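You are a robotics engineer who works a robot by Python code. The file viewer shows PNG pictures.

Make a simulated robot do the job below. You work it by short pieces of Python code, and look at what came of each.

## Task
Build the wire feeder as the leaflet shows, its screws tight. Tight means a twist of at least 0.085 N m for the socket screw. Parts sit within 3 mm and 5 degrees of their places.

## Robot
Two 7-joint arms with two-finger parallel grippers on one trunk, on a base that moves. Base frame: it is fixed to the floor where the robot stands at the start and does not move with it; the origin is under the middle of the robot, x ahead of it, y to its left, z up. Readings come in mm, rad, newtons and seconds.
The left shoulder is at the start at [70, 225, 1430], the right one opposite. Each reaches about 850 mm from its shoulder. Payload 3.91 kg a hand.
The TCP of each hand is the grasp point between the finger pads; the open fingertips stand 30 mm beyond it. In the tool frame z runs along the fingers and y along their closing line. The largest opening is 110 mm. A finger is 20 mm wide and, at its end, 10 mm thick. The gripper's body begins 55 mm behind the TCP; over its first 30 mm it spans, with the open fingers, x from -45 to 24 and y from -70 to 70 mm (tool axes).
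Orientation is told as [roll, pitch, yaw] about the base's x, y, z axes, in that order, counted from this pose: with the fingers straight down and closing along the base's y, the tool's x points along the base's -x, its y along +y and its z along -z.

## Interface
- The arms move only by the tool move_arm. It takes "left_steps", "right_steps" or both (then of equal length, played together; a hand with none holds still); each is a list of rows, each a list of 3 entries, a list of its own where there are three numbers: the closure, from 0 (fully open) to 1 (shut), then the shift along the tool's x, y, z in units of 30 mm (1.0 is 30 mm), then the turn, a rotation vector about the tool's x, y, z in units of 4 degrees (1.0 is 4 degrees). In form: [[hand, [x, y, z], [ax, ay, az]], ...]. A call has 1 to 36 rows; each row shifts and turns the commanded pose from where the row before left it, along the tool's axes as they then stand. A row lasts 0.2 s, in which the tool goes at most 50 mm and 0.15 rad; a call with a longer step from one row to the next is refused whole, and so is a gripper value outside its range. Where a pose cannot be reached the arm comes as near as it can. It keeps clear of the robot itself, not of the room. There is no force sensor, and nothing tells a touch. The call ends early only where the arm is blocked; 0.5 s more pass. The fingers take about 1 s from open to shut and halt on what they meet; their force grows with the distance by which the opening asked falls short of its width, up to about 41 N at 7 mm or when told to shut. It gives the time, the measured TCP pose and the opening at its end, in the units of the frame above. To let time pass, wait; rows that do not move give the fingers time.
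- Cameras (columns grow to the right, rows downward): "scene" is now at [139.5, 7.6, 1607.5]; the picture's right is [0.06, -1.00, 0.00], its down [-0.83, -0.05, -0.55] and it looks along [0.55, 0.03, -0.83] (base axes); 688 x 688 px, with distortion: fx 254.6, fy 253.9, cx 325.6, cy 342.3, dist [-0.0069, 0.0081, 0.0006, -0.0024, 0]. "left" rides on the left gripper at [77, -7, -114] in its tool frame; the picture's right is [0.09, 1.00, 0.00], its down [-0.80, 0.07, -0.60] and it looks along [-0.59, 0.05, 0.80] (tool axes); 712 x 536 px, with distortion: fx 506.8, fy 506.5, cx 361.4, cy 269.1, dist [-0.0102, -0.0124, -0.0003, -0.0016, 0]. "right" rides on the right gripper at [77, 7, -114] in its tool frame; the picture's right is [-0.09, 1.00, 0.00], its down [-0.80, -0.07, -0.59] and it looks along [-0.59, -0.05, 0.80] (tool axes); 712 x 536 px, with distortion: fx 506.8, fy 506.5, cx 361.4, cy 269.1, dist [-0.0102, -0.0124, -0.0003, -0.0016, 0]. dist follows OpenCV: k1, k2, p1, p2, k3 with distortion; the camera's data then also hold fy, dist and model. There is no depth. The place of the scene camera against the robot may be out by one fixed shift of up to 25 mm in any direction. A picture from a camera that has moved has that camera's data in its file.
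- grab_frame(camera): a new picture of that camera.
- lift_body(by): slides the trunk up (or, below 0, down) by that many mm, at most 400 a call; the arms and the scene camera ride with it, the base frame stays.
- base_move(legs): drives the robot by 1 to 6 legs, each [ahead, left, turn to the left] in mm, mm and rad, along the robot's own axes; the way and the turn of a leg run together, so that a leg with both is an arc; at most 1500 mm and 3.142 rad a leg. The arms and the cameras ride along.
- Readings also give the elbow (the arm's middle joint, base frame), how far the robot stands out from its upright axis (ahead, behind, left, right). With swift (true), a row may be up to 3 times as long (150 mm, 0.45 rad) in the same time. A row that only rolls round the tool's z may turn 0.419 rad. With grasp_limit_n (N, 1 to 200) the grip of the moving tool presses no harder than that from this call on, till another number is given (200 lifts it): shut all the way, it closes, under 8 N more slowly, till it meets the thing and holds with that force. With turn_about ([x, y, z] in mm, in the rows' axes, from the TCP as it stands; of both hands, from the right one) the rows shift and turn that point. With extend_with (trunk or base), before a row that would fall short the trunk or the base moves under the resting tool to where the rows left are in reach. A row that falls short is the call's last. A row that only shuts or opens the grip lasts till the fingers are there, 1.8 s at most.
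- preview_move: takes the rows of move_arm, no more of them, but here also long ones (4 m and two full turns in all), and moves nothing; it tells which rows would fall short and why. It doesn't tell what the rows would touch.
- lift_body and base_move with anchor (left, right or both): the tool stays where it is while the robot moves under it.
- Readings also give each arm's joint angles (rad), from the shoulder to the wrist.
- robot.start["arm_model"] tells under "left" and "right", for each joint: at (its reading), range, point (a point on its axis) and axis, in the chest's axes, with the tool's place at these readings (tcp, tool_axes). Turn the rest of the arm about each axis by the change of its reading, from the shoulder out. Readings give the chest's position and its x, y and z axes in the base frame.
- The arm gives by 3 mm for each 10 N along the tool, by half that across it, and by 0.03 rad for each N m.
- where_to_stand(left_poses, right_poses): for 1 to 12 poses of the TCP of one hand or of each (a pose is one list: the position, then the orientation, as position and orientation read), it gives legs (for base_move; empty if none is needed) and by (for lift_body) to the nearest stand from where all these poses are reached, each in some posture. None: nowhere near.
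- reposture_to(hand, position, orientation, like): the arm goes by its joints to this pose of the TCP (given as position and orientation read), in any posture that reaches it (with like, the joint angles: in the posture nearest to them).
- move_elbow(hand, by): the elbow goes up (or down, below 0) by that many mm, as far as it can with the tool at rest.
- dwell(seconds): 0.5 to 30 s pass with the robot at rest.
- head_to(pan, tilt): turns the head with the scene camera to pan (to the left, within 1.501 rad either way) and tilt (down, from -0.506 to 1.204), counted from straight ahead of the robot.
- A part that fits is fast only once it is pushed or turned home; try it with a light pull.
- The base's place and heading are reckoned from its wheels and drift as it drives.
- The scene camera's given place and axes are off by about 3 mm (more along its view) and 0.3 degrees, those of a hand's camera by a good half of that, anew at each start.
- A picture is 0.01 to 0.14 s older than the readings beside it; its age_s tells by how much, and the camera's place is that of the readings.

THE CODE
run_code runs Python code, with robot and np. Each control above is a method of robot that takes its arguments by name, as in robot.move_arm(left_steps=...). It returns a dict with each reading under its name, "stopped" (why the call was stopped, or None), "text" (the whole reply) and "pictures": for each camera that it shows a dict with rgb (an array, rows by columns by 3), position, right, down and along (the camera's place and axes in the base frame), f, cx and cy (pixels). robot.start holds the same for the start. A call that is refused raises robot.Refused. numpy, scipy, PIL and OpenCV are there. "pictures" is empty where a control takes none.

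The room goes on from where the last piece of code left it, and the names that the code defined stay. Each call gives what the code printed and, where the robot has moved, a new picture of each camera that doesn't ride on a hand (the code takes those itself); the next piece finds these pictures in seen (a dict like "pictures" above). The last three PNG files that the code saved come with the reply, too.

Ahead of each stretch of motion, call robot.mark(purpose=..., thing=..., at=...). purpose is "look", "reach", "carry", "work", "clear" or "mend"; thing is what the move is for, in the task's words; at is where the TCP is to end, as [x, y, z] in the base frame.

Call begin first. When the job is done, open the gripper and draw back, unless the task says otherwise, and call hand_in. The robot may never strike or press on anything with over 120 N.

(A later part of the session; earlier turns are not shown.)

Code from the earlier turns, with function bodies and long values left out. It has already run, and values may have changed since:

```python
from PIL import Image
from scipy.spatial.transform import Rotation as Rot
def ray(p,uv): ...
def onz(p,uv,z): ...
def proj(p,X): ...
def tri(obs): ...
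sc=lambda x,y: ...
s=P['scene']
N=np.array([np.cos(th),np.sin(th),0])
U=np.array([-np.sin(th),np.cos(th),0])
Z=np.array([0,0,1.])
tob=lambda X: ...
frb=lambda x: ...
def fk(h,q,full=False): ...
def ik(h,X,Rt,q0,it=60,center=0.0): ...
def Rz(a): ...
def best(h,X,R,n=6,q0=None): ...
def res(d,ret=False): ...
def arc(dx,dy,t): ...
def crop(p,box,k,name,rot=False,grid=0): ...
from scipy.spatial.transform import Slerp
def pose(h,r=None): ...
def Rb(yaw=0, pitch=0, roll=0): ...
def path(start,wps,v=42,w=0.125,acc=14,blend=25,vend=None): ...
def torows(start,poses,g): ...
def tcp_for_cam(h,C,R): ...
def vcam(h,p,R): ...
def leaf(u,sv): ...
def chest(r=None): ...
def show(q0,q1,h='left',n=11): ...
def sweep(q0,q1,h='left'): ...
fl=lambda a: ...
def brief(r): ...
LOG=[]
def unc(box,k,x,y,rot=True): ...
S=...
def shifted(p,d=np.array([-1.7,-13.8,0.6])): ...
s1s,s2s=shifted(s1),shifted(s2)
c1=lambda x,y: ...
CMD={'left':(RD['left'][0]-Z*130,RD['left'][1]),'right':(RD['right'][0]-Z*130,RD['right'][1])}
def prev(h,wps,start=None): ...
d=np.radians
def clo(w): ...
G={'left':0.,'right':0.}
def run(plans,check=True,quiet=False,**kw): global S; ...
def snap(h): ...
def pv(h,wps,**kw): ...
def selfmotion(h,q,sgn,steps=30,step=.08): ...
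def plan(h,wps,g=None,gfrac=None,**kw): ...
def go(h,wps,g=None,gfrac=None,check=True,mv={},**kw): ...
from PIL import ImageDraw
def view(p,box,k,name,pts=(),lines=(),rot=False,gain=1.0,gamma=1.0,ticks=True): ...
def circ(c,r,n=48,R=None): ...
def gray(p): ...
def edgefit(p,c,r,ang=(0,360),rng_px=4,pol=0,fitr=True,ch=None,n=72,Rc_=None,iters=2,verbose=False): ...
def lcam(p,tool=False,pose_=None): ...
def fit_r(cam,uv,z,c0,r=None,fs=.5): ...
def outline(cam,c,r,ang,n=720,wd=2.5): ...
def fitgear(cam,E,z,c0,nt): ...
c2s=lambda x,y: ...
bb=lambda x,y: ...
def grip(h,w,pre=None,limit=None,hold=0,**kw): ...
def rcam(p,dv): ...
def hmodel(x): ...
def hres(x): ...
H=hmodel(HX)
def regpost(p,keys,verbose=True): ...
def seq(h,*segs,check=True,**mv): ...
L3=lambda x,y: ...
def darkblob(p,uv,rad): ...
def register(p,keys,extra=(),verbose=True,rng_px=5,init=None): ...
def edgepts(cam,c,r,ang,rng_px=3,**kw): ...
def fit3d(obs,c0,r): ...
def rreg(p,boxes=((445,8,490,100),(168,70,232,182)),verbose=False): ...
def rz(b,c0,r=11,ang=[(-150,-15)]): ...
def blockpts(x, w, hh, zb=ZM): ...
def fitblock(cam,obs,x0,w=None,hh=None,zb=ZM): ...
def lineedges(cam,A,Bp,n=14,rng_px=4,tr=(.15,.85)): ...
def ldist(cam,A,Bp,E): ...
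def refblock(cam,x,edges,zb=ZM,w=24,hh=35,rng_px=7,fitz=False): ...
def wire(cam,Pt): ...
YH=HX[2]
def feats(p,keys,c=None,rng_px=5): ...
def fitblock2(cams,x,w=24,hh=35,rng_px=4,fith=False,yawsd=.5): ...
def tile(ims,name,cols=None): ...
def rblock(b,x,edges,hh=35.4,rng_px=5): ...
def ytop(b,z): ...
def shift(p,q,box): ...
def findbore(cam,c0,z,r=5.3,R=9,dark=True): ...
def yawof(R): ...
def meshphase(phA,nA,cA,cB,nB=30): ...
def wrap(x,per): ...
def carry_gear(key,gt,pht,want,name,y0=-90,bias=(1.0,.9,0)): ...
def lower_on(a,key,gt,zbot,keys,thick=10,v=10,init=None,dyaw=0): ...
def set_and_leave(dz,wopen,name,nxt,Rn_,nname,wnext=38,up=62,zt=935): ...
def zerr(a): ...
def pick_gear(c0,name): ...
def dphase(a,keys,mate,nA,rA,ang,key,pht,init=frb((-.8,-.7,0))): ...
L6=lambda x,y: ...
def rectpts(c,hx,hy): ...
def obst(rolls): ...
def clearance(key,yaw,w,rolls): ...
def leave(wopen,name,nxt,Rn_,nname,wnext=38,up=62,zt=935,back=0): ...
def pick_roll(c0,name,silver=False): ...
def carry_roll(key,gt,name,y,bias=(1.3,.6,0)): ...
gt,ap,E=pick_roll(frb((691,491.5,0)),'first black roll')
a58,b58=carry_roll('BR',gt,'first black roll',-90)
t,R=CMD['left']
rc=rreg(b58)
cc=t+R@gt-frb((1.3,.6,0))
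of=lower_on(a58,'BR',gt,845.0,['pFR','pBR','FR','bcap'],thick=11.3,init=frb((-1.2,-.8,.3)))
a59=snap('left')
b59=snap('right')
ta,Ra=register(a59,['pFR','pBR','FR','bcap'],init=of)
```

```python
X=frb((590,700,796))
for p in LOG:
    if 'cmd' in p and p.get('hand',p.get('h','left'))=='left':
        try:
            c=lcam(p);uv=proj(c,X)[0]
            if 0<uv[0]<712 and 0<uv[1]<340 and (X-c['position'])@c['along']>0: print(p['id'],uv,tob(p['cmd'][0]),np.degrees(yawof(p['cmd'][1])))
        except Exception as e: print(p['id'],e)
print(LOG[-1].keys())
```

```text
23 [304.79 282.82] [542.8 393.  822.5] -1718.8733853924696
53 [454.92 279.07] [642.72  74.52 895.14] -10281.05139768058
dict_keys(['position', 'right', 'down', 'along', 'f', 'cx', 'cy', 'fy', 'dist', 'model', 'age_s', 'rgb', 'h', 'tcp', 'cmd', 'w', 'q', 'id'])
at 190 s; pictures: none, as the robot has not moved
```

```python
X=frb((590,700,796))
for p in LOG:
    uv=proj(p,X)[0]
    if 0<uv[0]<712 and 0<uv[1]<(340 if p['h']!='scene' else 688) and (X-p['position'])@p['along']>0: print(p['id'],p['h'],uv,round(np.linalg.norm(X-p['position'])), tob(p['position']))
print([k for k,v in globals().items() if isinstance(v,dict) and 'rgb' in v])
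```

```text
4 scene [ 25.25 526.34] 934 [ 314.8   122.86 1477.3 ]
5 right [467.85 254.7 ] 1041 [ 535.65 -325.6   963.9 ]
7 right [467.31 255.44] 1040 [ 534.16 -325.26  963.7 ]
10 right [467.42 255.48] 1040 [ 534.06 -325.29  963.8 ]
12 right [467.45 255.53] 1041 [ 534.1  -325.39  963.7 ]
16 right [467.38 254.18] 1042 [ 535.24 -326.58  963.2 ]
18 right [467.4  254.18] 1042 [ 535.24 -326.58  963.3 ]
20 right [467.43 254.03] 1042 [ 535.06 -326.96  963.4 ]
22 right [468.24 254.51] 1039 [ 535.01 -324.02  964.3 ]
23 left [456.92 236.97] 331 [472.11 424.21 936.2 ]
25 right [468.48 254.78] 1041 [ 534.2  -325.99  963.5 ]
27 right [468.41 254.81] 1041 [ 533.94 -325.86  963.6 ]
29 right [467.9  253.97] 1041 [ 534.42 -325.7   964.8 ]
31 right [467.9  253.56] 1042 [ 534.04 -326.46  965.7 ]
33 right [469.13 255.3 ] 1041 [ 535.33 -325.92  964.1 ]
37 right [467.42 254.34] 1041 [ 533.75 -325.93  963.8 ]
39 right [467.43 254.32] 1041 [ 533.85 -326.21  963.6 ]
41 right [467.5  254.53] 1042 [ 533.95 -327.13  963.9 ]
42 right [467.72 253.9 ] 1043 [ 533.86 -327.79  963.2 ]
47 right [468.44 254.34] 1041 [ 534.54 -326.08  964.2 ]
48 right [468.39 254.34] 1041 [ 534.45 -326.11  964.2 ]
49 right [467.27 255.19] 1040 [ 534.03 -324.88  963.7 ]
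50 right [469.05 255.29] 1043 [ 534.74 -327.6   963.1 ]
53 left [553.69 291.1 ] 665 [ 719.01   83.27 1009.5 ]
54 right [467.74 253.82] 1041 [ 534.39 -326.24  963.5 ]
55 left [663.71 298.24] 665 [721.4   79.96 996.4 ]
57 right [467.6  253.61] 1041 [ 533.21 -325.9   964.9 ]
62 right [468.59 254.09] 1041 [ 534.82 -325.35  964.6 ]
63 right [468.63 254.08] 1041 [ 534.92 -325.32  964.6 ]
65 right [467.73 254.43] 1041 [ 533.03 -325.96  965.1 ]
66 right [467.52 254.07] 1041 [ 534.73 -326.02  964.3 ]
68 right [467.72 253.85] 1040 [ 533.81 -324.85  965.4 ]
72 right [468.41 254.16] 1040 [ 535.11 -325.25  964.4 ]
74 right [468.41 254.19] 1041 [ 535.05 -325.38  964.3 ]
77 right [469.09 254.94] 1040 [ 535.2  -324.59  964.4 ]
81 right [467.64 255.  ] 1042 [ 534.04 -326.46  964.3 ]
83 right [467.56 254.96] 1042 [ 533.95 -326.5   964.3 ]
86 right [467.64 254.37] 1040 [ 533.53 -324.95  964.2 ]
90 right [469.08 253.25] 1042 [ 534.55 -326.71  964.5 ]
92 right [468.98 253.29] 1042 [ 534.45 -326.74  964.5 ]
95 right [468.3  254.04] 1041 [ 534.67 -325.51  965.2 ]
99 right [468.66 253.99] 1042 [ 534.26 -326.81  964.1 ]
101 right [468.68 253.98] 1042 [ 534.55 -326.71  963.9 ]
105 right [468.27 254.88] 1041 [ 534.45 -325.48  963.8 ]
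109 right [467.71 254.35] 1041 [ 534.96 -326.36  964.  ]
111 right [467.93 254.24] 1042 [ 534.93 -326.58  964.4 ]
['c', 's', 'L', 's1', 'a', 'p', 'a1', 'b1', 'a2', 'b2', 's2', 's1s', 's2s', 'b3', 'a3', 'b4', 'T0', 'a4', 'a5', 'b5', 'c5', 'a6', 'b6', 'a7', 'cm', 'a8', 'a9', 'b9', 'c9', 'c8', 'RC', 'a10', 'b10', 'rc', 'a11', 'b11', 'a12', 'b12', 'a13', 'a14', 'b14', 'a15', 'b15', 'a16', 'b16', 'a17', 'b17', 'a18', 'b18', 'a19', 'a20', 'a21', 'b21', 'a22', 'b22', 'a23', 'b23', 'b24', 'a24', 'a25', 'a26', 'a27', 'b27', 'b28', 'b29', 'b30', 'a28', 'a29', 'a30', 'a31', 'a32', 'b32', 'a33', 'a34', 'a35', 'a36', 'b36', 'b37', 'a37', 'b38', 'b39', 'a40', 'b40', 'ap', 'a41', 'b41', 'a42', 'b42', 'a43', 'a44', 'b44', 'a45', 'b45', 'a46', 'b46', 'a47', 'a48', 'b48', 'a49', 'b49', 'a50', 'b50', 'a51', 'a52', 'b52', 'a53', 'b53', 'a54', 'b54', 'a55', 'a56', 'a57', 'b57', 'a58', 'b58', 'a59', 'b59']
at 190 s; pictures: none, as the robot has not moved
```

```python
p=LOG[23];view(p,(330,160,712,340),4,'l.png',gamma=.7)
p=LOG[4];view(p,(0,430,160,600),7,'s.png',gamma=.7)
for i in (0,1,2,3): print(i,LOG[i]['h'],proj(LOG[i],X)[0],tob(LOG[i]['position']))
for nm in ('s','s1','s2','s1s','s2s'):
    p=globals()[nm];print(nm,proj(p,X)[0],tob(p['position']))
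```

```text
0 left [-72867.81  34297.52] [ 656.06  131.35 1109.1 ]
1 right [-2.04e+08  1.02e+08] [ 655.47  -57.51 1108.9 ]
2 left [-2618890.     693391.99] [655.05 131.54 978.8 ]
3 right [ 92063643.54 -30813314.85] [655.66 -58.39 977.5 ]
s [221.88 314.7 ] [ 129.61   52.13 1607.5 ]
s1 [ 76.94 522.01] [ 312.45  124.18 1607.7 ]
s2 [ 25.25 526.34] [ 314.8   122.86 1477.3 ]
s1s [ 72.22 520.9 ] [ 303.87  113.24 1608.3 ]
s2s [ 19.57 525.06] [ 306.22  111.93 1477.9 ]
at 190 s; pictures: l.png, s.png
```

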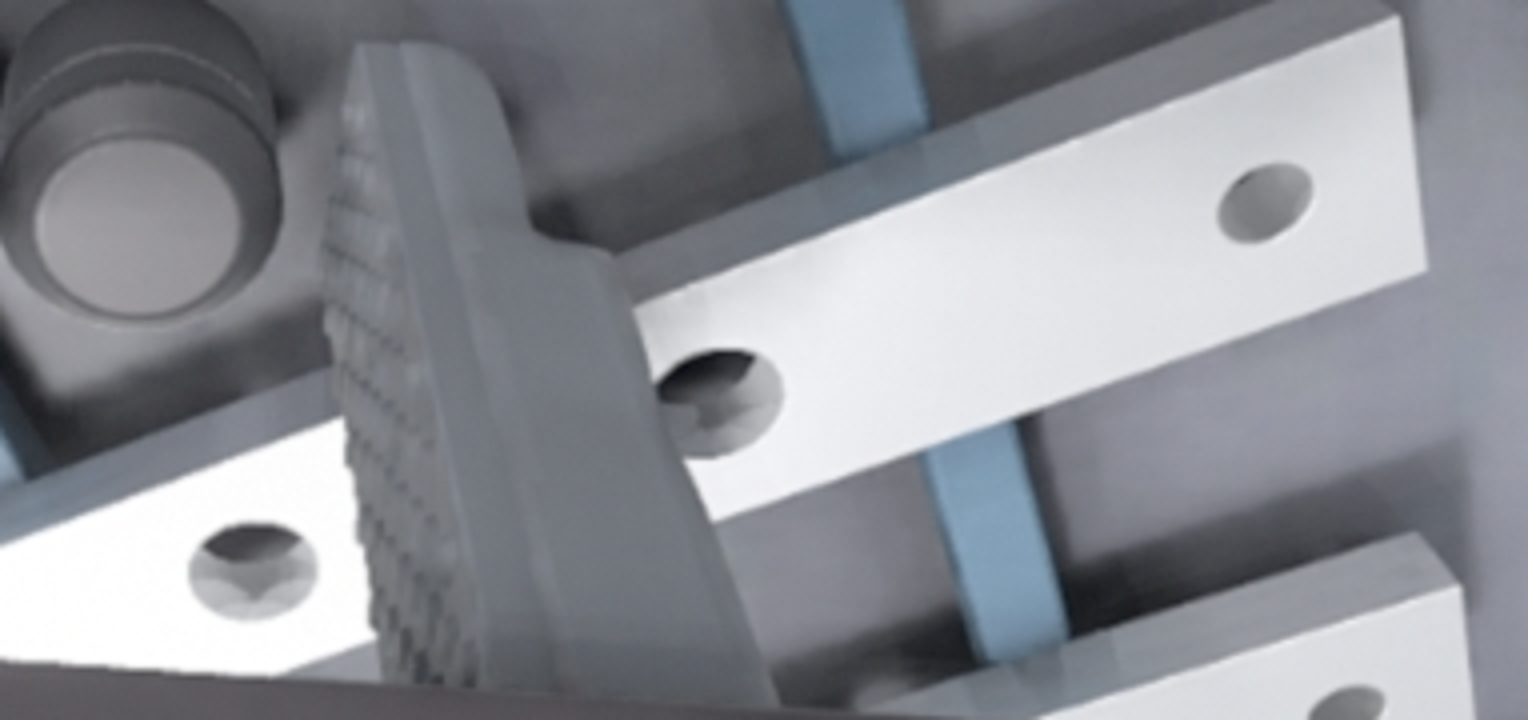

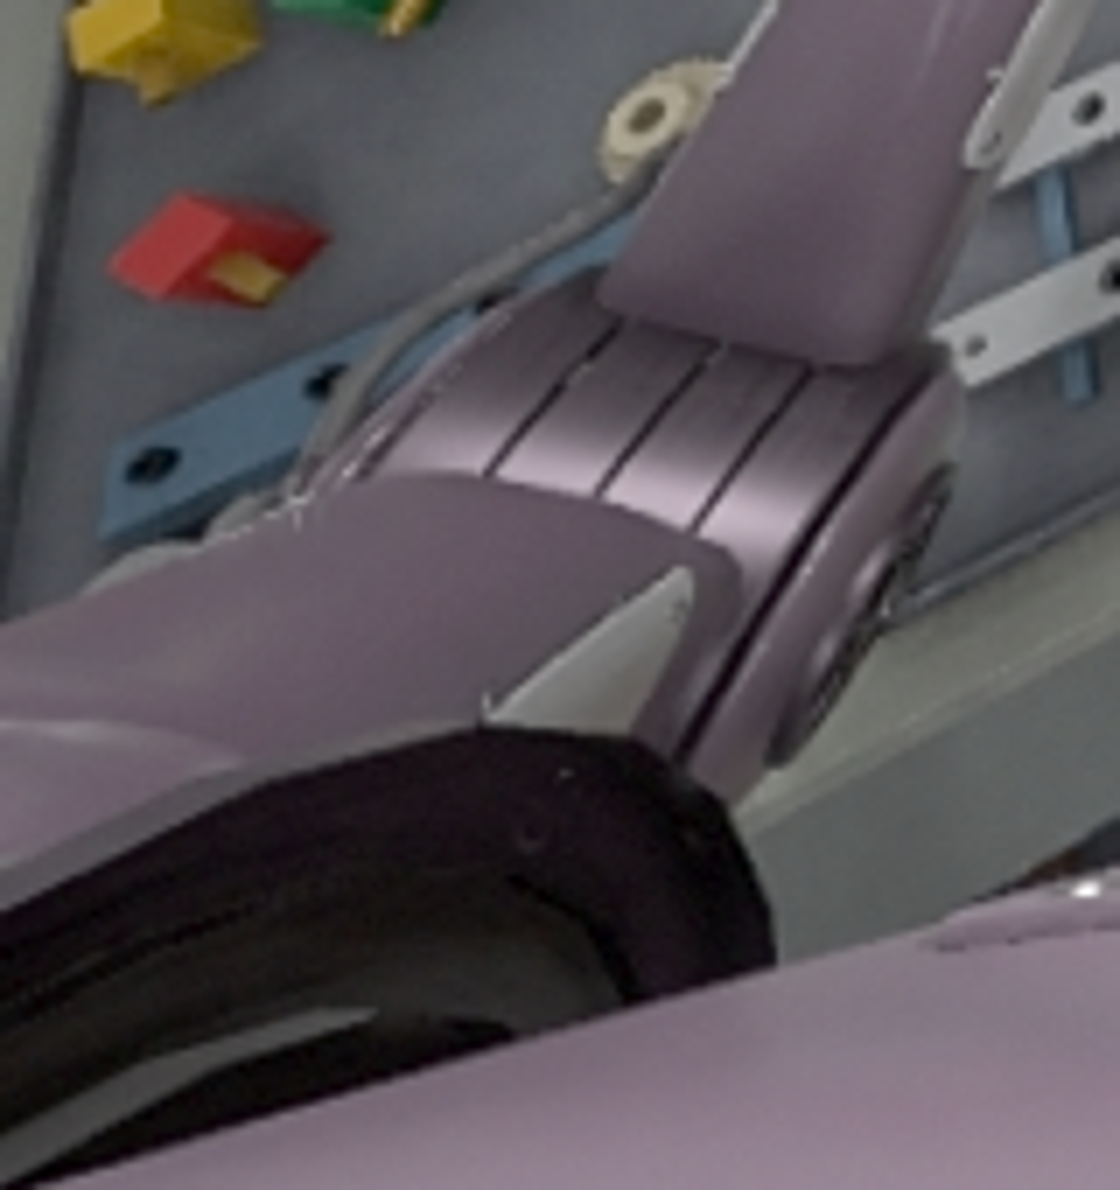

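```python
import cv2
def topview(p,n0,n1,u0,u1,z,k=4,gamma=.7,grid=20):
    # up = +n, left = +u
    nn=np.arange(n1,n0,-1/k);uu=np.arange(u1,u0,-1/k)
    UU,NN=np.meshgrid(uu,nn)
    X=NN[...,None]*N+UU[...,None]*U+z*Z
    uv=proj(p,X.reshape(-1,3)).reshape(X.shape[:2]+(2,)).astype(np.float32)
    im=cv2.remap(p['rgb'],uv[...,0],uv[...,1],cv2.INTER_CUBIC)
    im=(255*(im/255.)**gamma).astype(np.uint8)
    im=Image.fromarray(im);dr=ImageDraw.Draw(im)
    if grid:
        for n in np.arange(np.ceil(n0/grid)*grid,n1,grid): dr.line([0,(n1-n)*k,8,(n1-n)*k],fill=(255,255,0));dr.text((10,(n1-n)*k-5),str(int(n)),fill=(255,255,0))
        for u in np.arange(np.ceil(u0/grid)*grid,u1,grid): dr.line([(u1-u)*k,0,(u1-u)*k,8],fill=(255,255,0));dr.text(((u1-u)*k-8,10),str(int(u)),fill=(255,255,0))
    return im
sc=snap('scene')
ims=[topview(q,500,720,520,770,796,k=3) for q in (s,s1s)]
tile(ims,'t.png')
print(tob(s['position']),tob(sc['position']))
```

```text
[ 129.61   52.13 1607.5 ] [ 314.79  119.8  1472.4 ]
at 190 s; pictures: t.png
```

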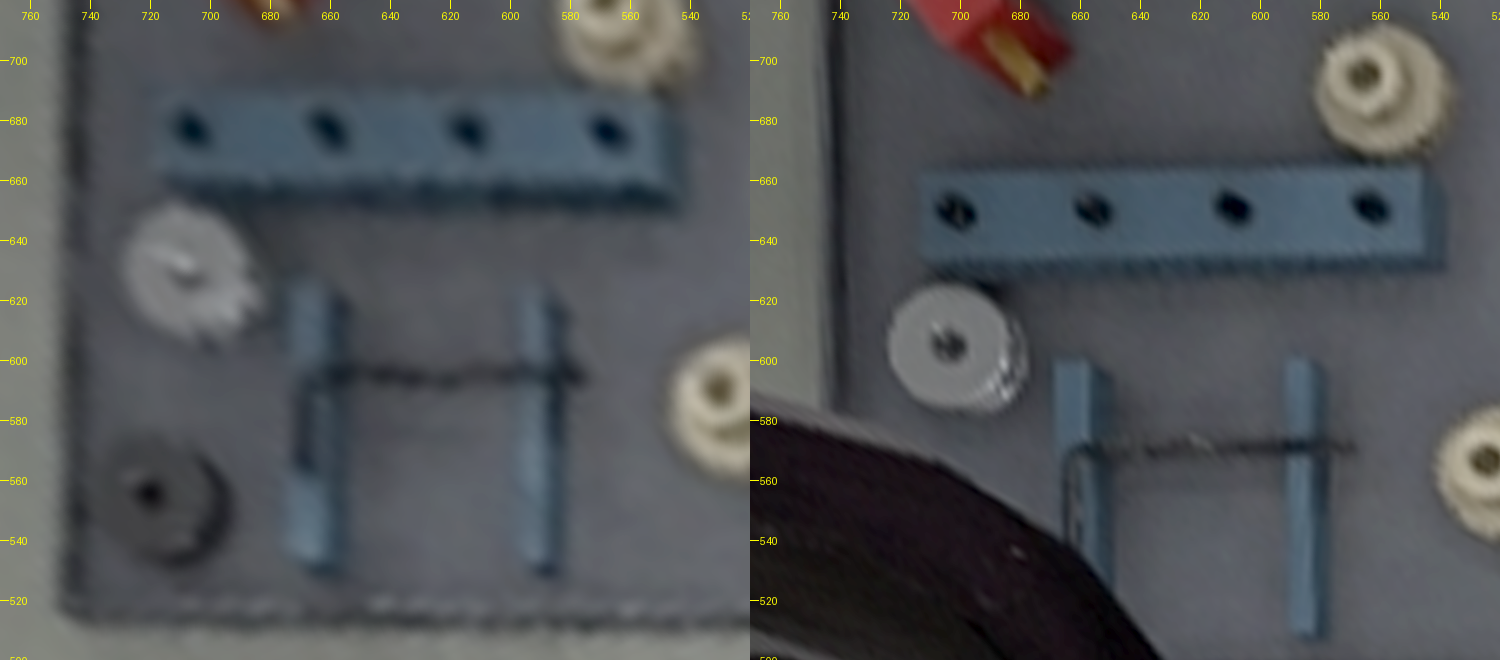

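```python
Rn=Rb(d(-90));nxt=frb((553,714,850))
p1,R=CMD['left']
r=pv('left',[(p1+Z*62,R),(np.r_[((p1+nxt)/2)[:2],935],Rn),(nxt+Z*32,Rn),(nxt,Rn),(nxt-Z*32,Rn)])
print(r if isinstance(r,str) else r)
```

```text
every row is in reach
at 190 s; pictures: scene
```

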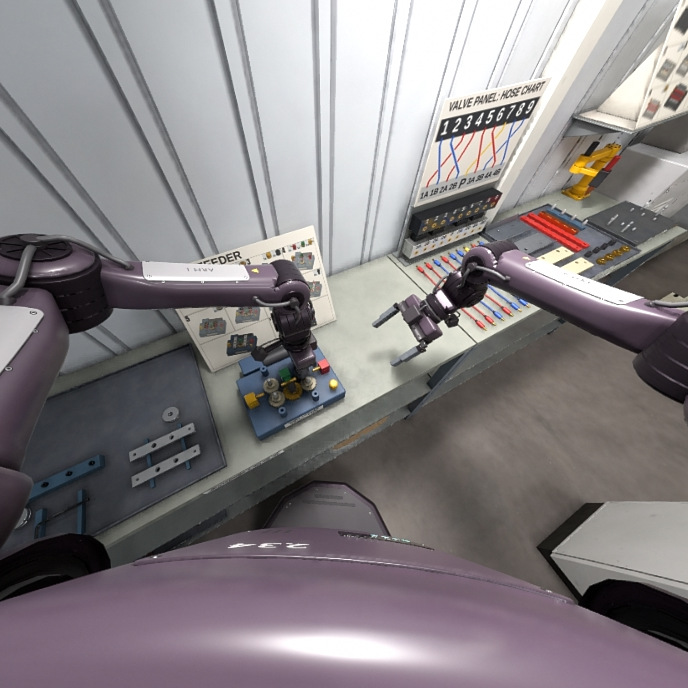

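```python
a60=leave(43,'black roll',nxt,Rn,'second black roll',wnext=48)
a61=snap('left');b61=snap('right')
view(a61,(0,0,712,400),2,'l.png',gamma=.8);view(b61,(220,100,480,260),5,'r.png',rot=True)
```

```text
left n 1 t 190.5 cmd [641.64  29.39 878.22] err [ 1.5  -1.3  -0.42] [ 0.17 -0.11  0.11] w 43.5 q [ 1.44  0.43 -1.9   1.54 -1.19 -0.11  1.67] cz 1295.4
 cam 113 left vs cmd (bench) [ 0.65 -2.36  0.28] [-0.   -0.11  0.14]
left n 21 t 195.8 cmd [553. 714. 850.] err [-0.12 -1.3   1.2 ] [-0.06 -0.06  0.22] w 48.3 q [ 1.49  2.26 -2.2   1.56 -0.88  0.06 -0.15] cz 1294.0
 cam 114 left vs cmd (bench) [-0.94 -1.63  0.7 ] [-0.09 -0.02  0.34]
 cam 115 right vs cmd (bench) [-0.27  0.25  0.2 ] [ 0.05  0.16 -0.32]
at 196 s; pictures: scene, l.png, r.png
```

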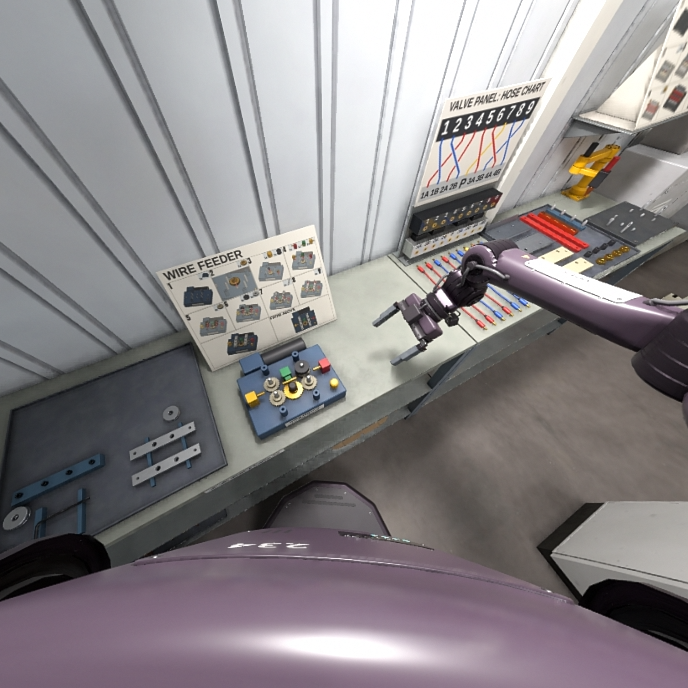

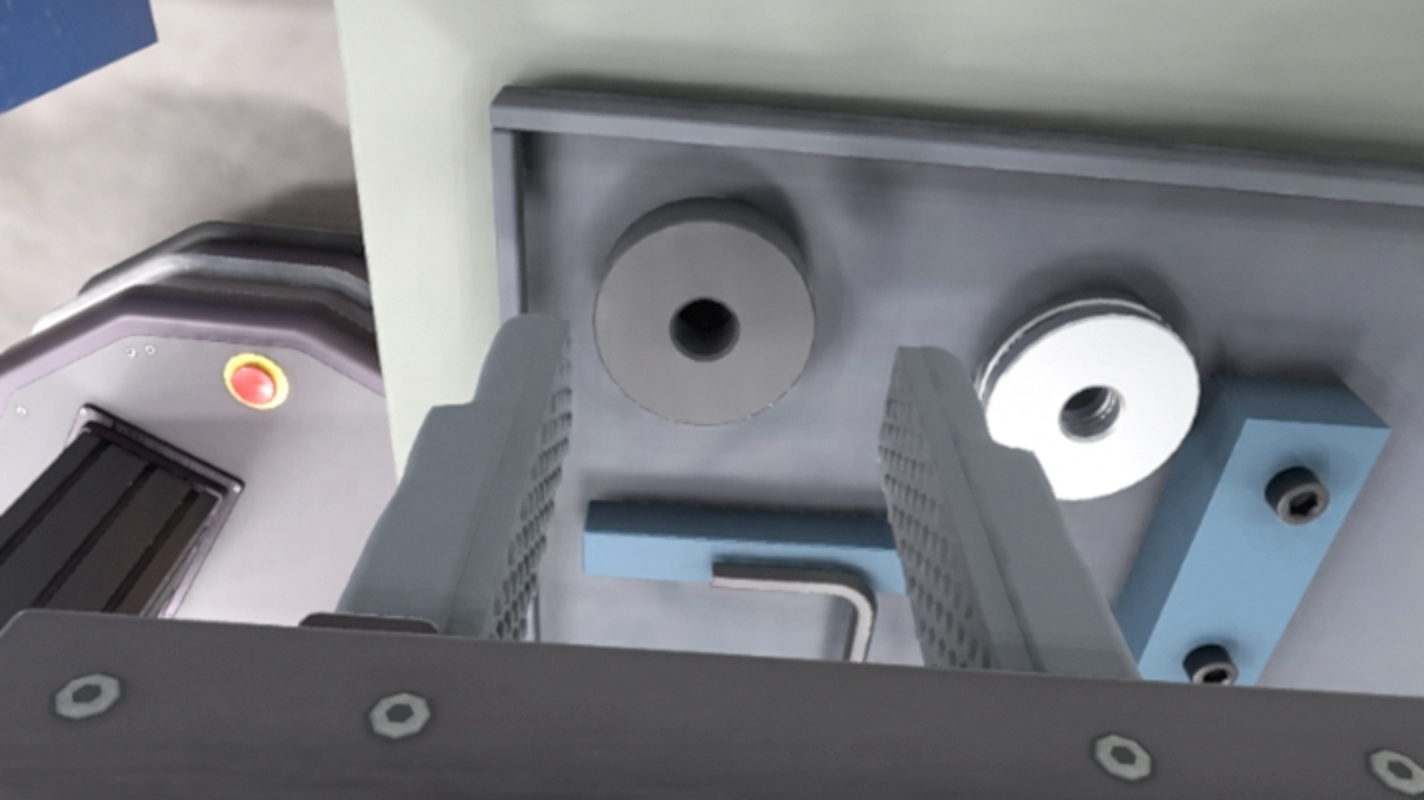

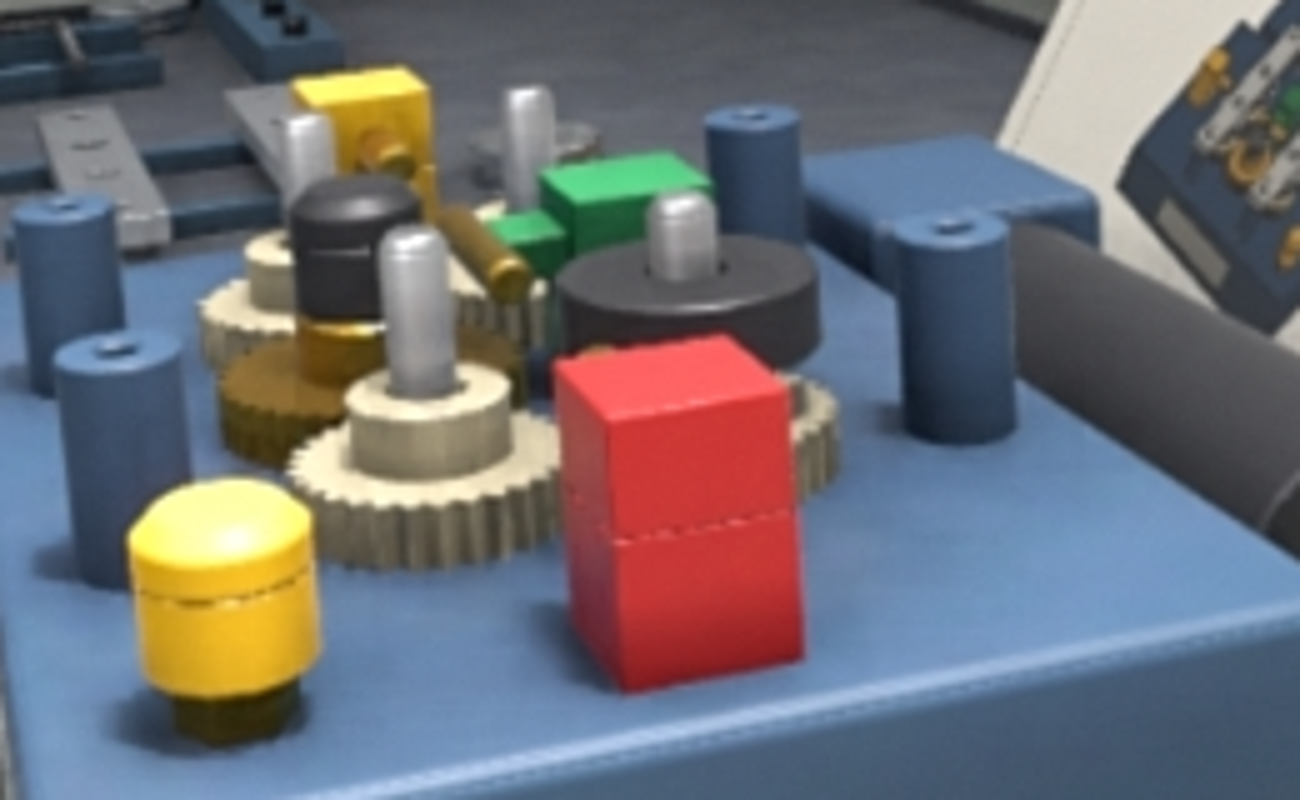

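```python
c=lcam(a61);P2=lambda x,y:np.array([(x+.5)/2-.5,(y+.5)/2-.5])
print('ze',zerr(a61))
print('roll',tob(onz(c,P2(705,328),796.4)),'silver',tob(onz(c,P2(1092,412),796.4)))
for z in (785,788,791):
    print(z,'rim in',tob(onz(c,P2(514,135),z)),tob(onz(c,P2(522,310),z)),'rim out',tob(onz(c,P2(492,130),z)),tob(onz(c,P2(498,310),z)),'left rim',tob(onz(c,P2(700,143),z)),'foot',tob(onz(c,P2(527,305),z)))
view(a61,(220,20,460,240),6,'l.png',gamma=.8)
```

```text
ze 0.8000000000000455
roll [548.89 714.1  796.4 ] silver [622.35 703.63 796.4 ]
785 rim in [514.4  741.08 785.  ] [514.81 709.5  785.  ] rim out [510.75 741.58 785.  ] [510.35 709.12 785.  ] left rim [545.72 742.51 785.  ] foot [515.77 710.59 785.  ]
788 rim in [514.93 741.91 788.  ] [515.33 710.87 788.  ] rim out [511.33 742.4  788.  ] [510.94 710.49 788.  ] left rim [545.72 743.32 788.  ] foot [516.27 711.93 788.  ]
791 rim in [515.45 742.75 791.  ] [515.85 712.24 791.  ] rim out [511.92 743.23 791.  ] [511.53 711.86 791.  ] left rim [545.71 744.13 791.  ] foot [516.77 713.28 791.  ]
at 196 s; pictures: l.png
```

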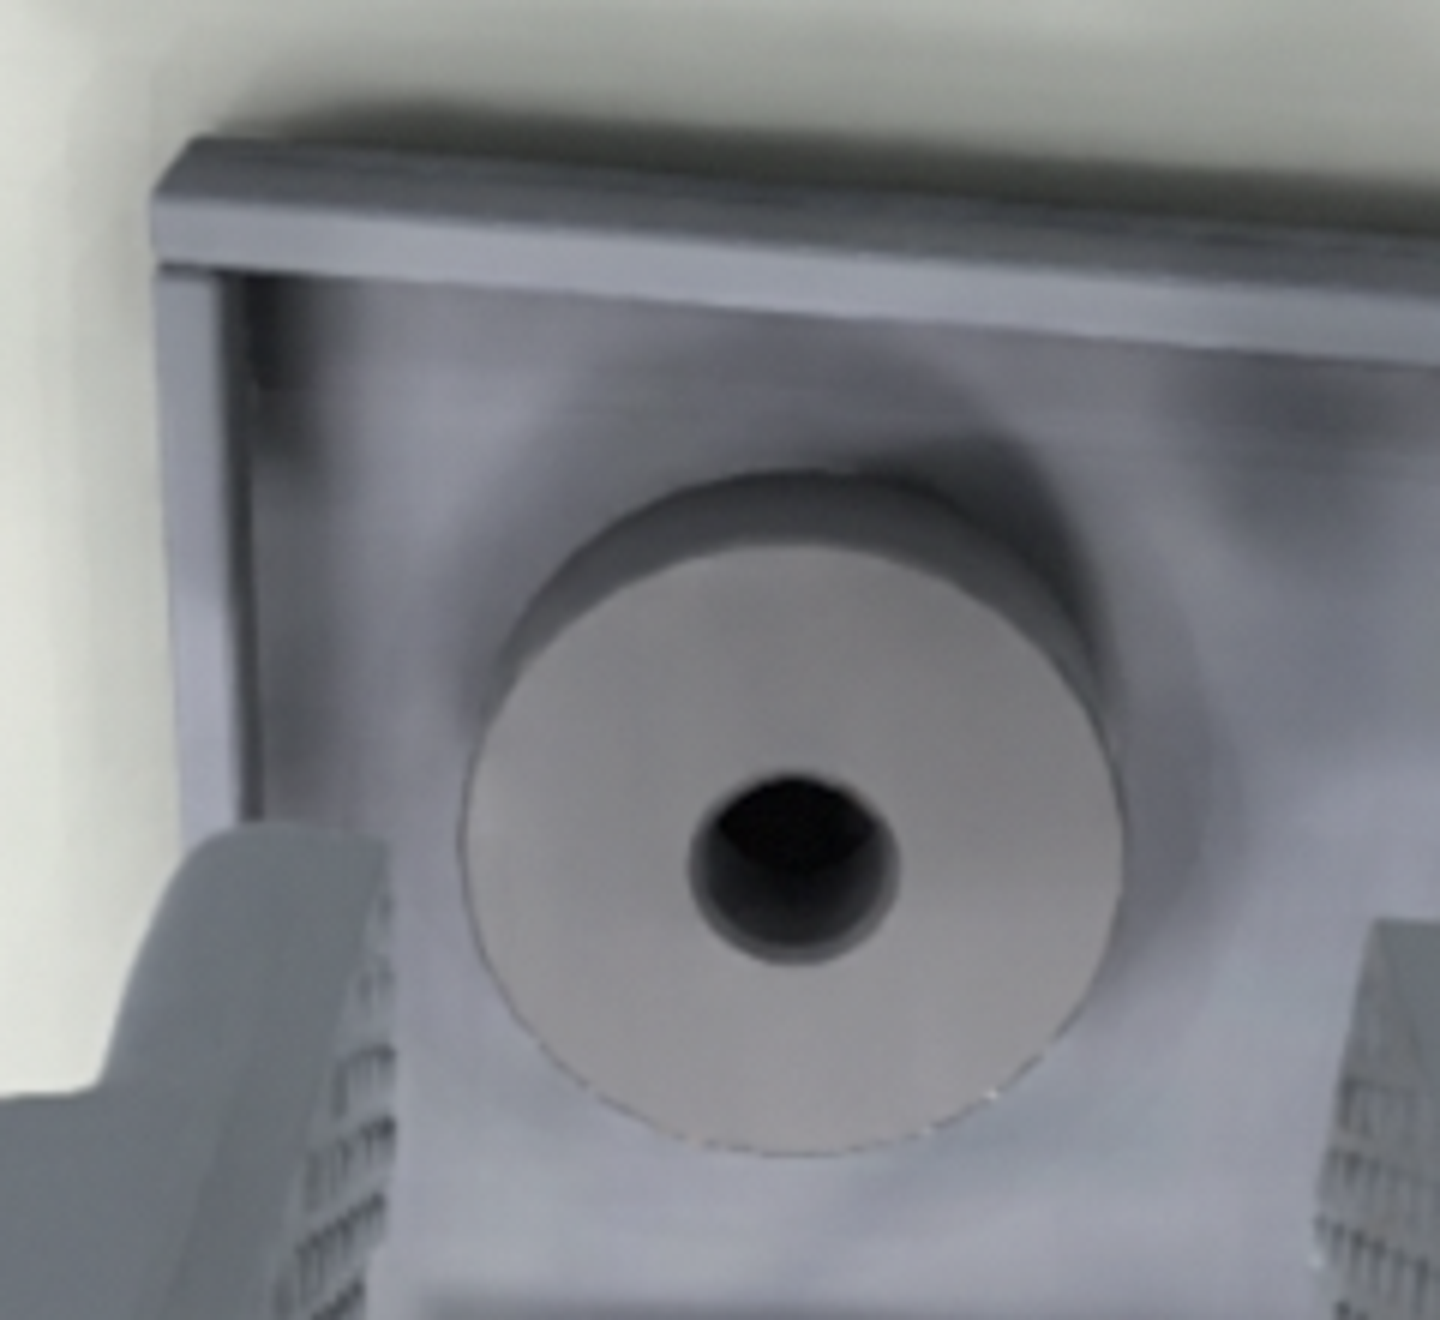

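```python
def pick_roll2(c0,name,wdown=None,rr=19.4,smin=25,off=(0,0,0)):
    a=snap('left');c=lcam(a);t,R=CMD['left'];ze=.8*zerr(a);zf=796.4-ze
    cb,s_=findbore(c,c0,zf,r=5.6,R=6);assert s_>smin,s_
    o=edgefit(c,cb,rr,rng_px=3.5);print(' roll at',tob(o[0]),np.array(o[1:3]),tob(cb));assert abs(o[1]-19.5)<.6 and o[2]<.2
    g_=o[0]+Z*21.6+frb(off)
    robot.mark(purpose='reach',thing=name,at=fl(g_))
    seq('left',*([('s',wdown)] if wdown else []),('m',[(g_+Z*18,R),(g_,R)],dict(v=9,acc=6,vend=4,blend=4)),('g',0));assert 36<S['left_width']<42
    a=snap('left');c=lcam(a);y=yawof(R)
    cb,s_=findbore(c,g_,g_[2]-21.5,r=5.6,R=4)
    o=edgefit(c,cb,rr,rng_px=3,ang=[(y+180-55,y+180+55),(y-55,y+55)]);gt=R.T@(o[0]-g_);print(' in hand',gt,np.array(o[1:3]))
    return gt,a,o[3]
gt,a62,e=pick_roll2(frb((548.9,714.1,796)),'second black roll',wdown=44,off=(.4,0,0))
view(a62,(60,0,660,400),2,'l.png',pts=e[::3])
```

```text
cam 116 left vs cmd (bench) [-0.94 -1.63  0.7 ] [-0.09 -0.02  0.34]
 roll at [548.73 713.37 795.76] [19.51  0.11] [548.59 713.47 795.76]
left n 6 t 198.2 cmd [549.13 713.37 817.36] err [ 0.56 -1.22  0.24] [0.06 0.17 0.27] w 38.4 q [ 1.61  2.22 -2.36  1.47 -0.81  0.04 -0.18] cz 1300.5
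 cam 117 left vs cmd (bench) [-0.49 -0.89 -0.56] [-0.12  0.26  0.33]
 in hand [-1.69  0.08 21.5 ] [19.43  0.07]
at 198 s; pictures: scene, l.png
```

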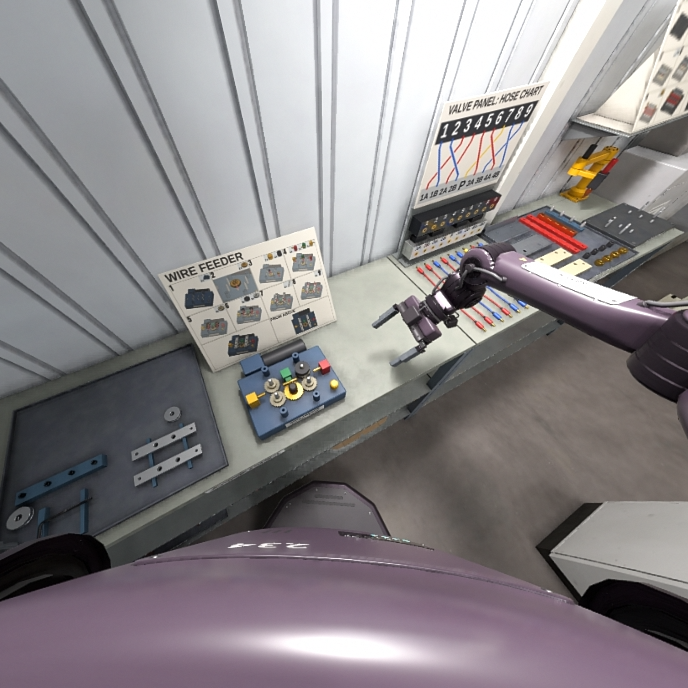

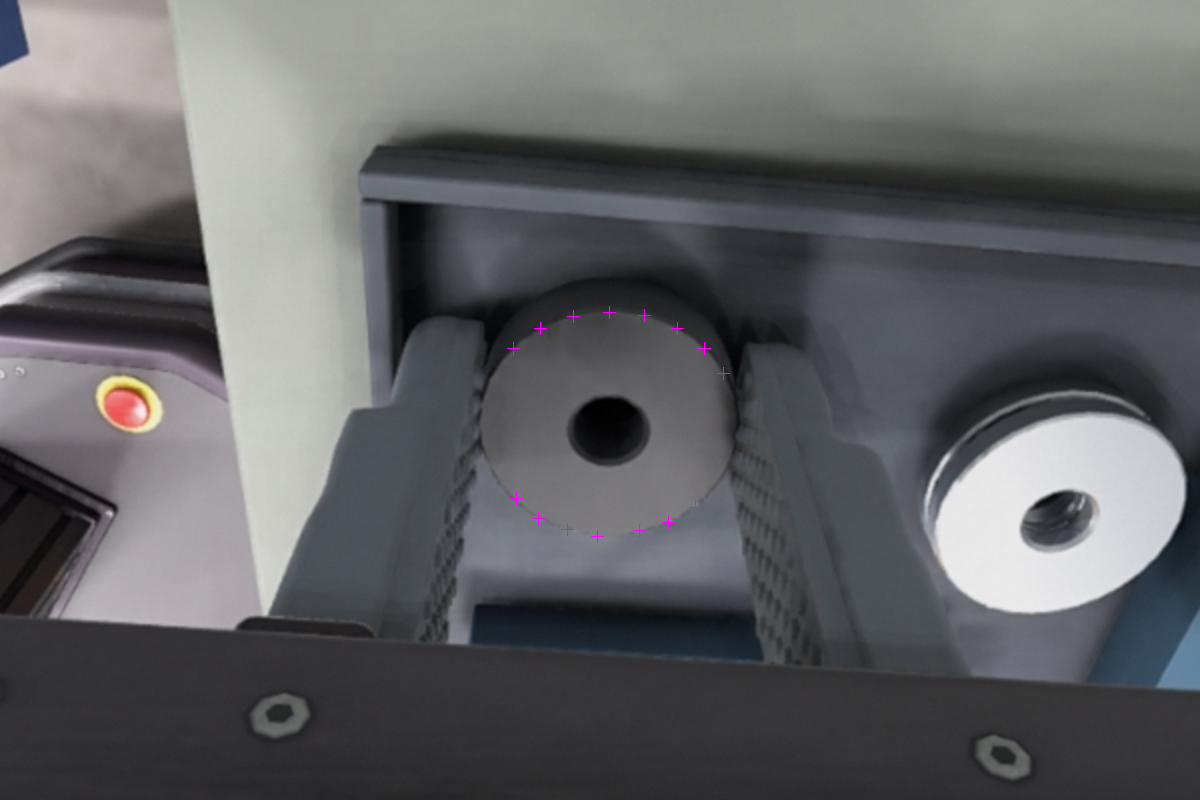

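```python
a63,b63=carry_roll('BL',gt,'second black roll',-90,bias=(1.0,.9,0))
c=lcam(a63);t,R=CMD['left'];y=yawof(R)
o=edgefit(c,t+R@gt,19.4,rng_px=3,ang=[(y+180-55,y+180+55),(y-55,y+55)]);gt2=R.T@(o[0]-t);print(gt,gt2,o[1:3])
ta,Ra=register(a63,['pFL','pBL','FL','bcap'],init=frb((-1,-.9,0)))
view(a63,(60,0,660,400),2,'l.png',pts=[proj(a63['cam'],H[k])[0] for k in ['pFL','pBL','FL','bcap','BL']]);view(b63,(220,100,480,300),5,'r.png',rot=True)
```

```text
left n 22 t 203.6 cmd [640.88 121.38 903.8 ] err [0.56 1.09 0.2 ] [ 0.17  0.06 -0.34] w 38.4 q [ 1.53  0.74 -1.96  1.87 -1.18 -0.15  1.65] cz 1298.3
 cam 118 left vs cmd (bench) [0.79 0.3  1.3 ] [-0.01  0.09 -0.22]
 cam 119 right vs cmd (bench) [ 0.72 -1.42 -0.6 ] [ 0.1   0.21 -0.24]
[-1.69  0.08 21.5 ] [-1.82  0.1  21.5 ] (np.float64(19.536189925503088), 0.14093082927927014)
  reg 118 offset [-1.4   0.18 -0.12] rot [-0.01 -0.05 -0.18] res [-0.13 -0.18 -0.02  0.61 -0.07 -1.09  0.92  0.56]
at 204 s; pictures: scene, l.png, r.png
```

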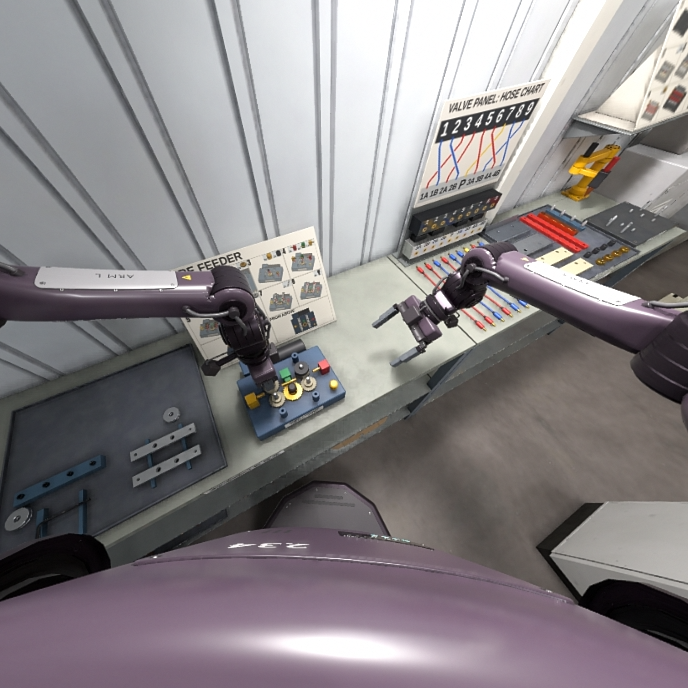

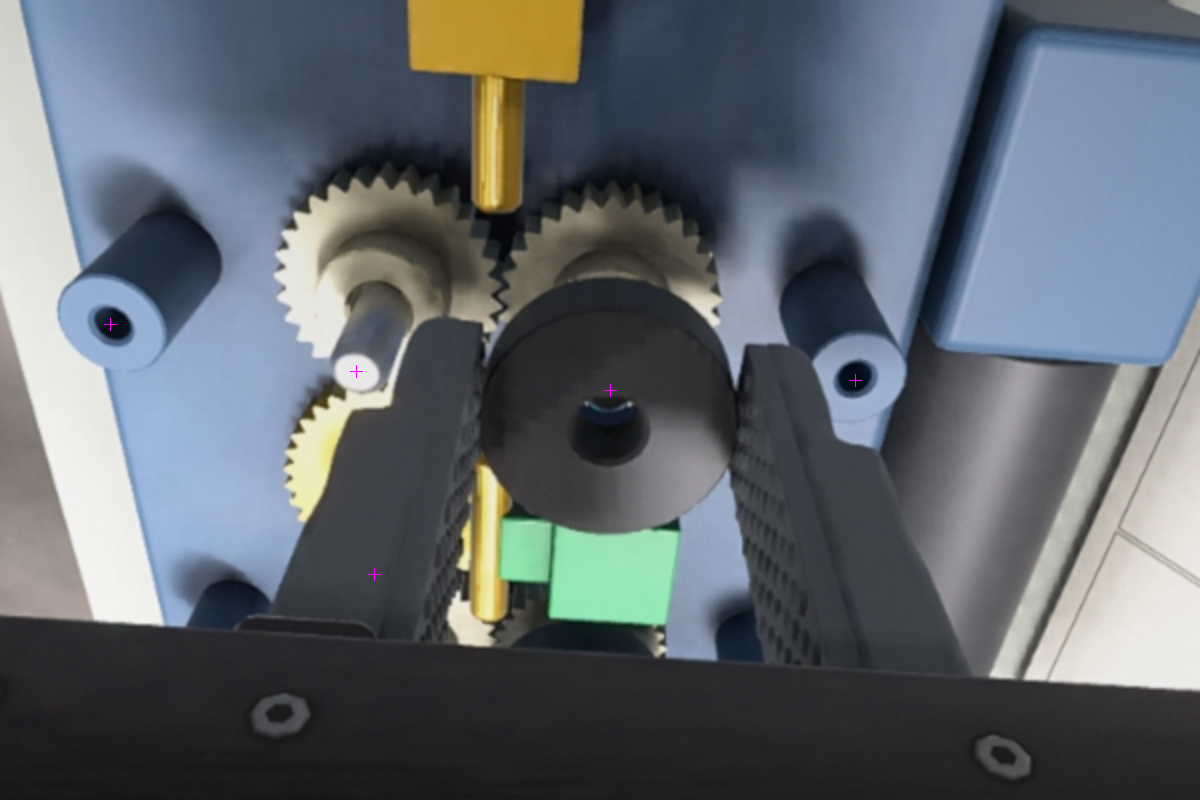

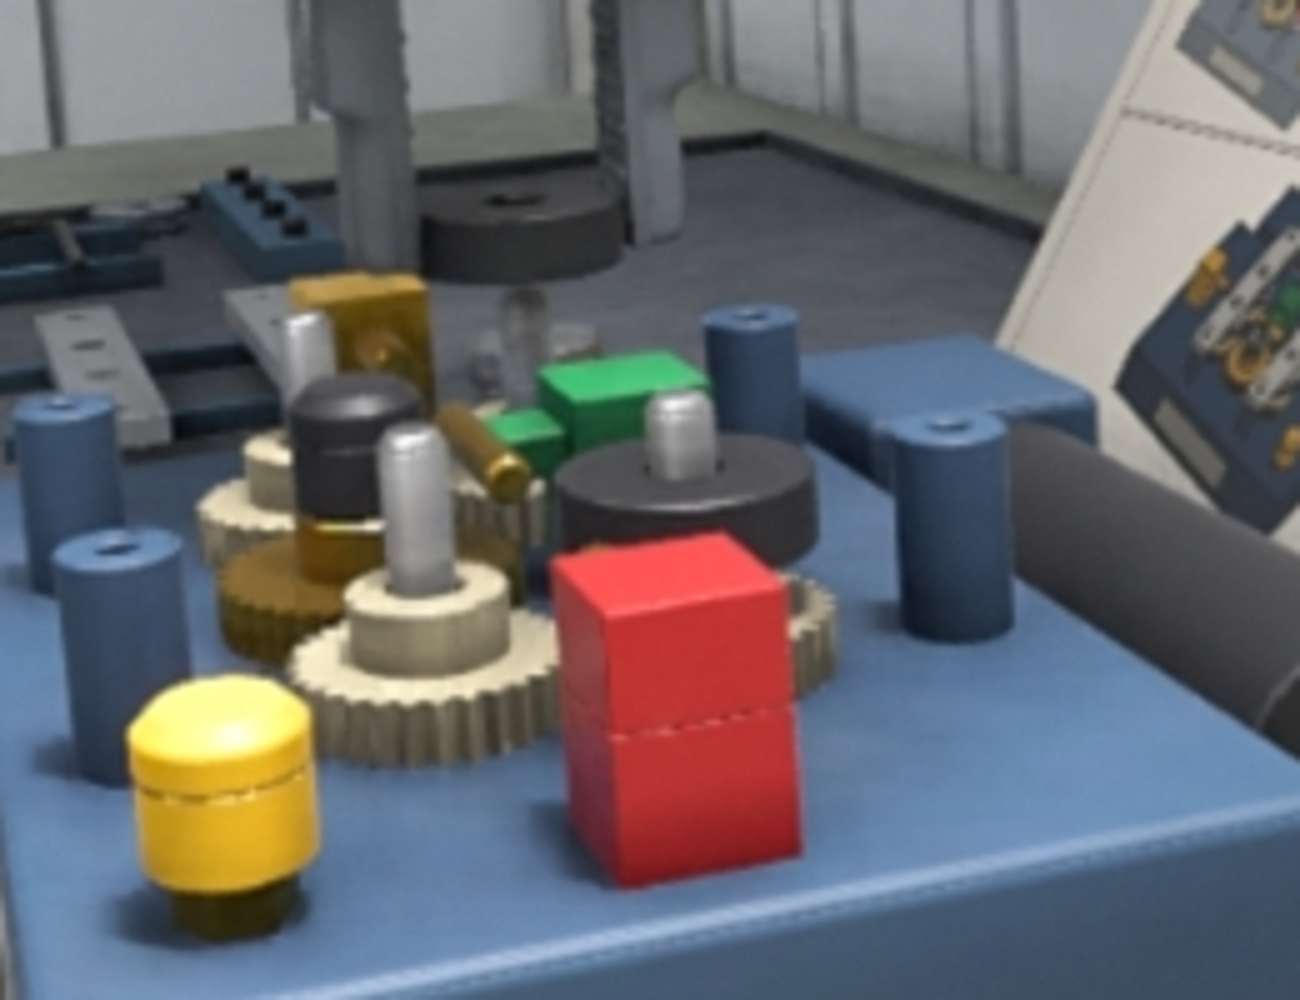

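```python
of=lower_on(a63,'BL',gt,844.8,['pFL','pBL','FL'],thick=11.3,init=frb((-1.4,.2,0)))
a64=snap('left');b64=snap('right')
ta,Ra=register(a64,['pFL','pBL','FL'],init=of)
c=lcam(a64);t,R=CMD['left'];y=yawof(R)
o=edgefit(c,t+R@gt,19.4,rng_px=3,ang=[(y+180-55,y+180+55),(y-55,y+55)]);print(R.T@(o[0]-t),o[1:3])
print('roll top',tob(ta+Ra@gt))
view(a64,(60,0,660,400),2,'l.png');view(b64,(220,100,480,260),5,'r.png',rot=True)
```

```text
reg 118 offset [-1.41  0.18 -0.13] rot [-0.01 -0.05 -0.19] res [-0.08 -0.06  0.07  0.6  -0.02 -1.02]
  correct [ 0.39 -1.07  0.  ] bottom now 870.8701170783197
left n 5 t 205.0 cmd [641.27 120.31 877.73] err [-0.22 -1.35  0.87] [0.05 0.23 0.06] w 38.4 q [ 1.48  0.71 -1.98  1.81 -1.13 -0.18  1.63] cz 1298.3
 cam 120 left vs cmd (bench) [-0.63 -1.52  1.07] [-0.1   0.05  0.03]
 cam 121 right vs cmd (bench) [ 0.65 -1.55 -0.6 ] [ 0.11  0.2  -0.24]
  reg 120 offset [-1.68 -0.05  0.53] rot [-0.01  0.01 -0.22] res [-0.52 -0.   -0.14  0.46  2.67 -0.81]
[-1.85  0.05 21.5 ] (np.float64(19.561352233373466), 0.0676193286053639)
roll top [639.68 118.57 856.76]
at 205 s; pictures: scene, l.png, r.png
```

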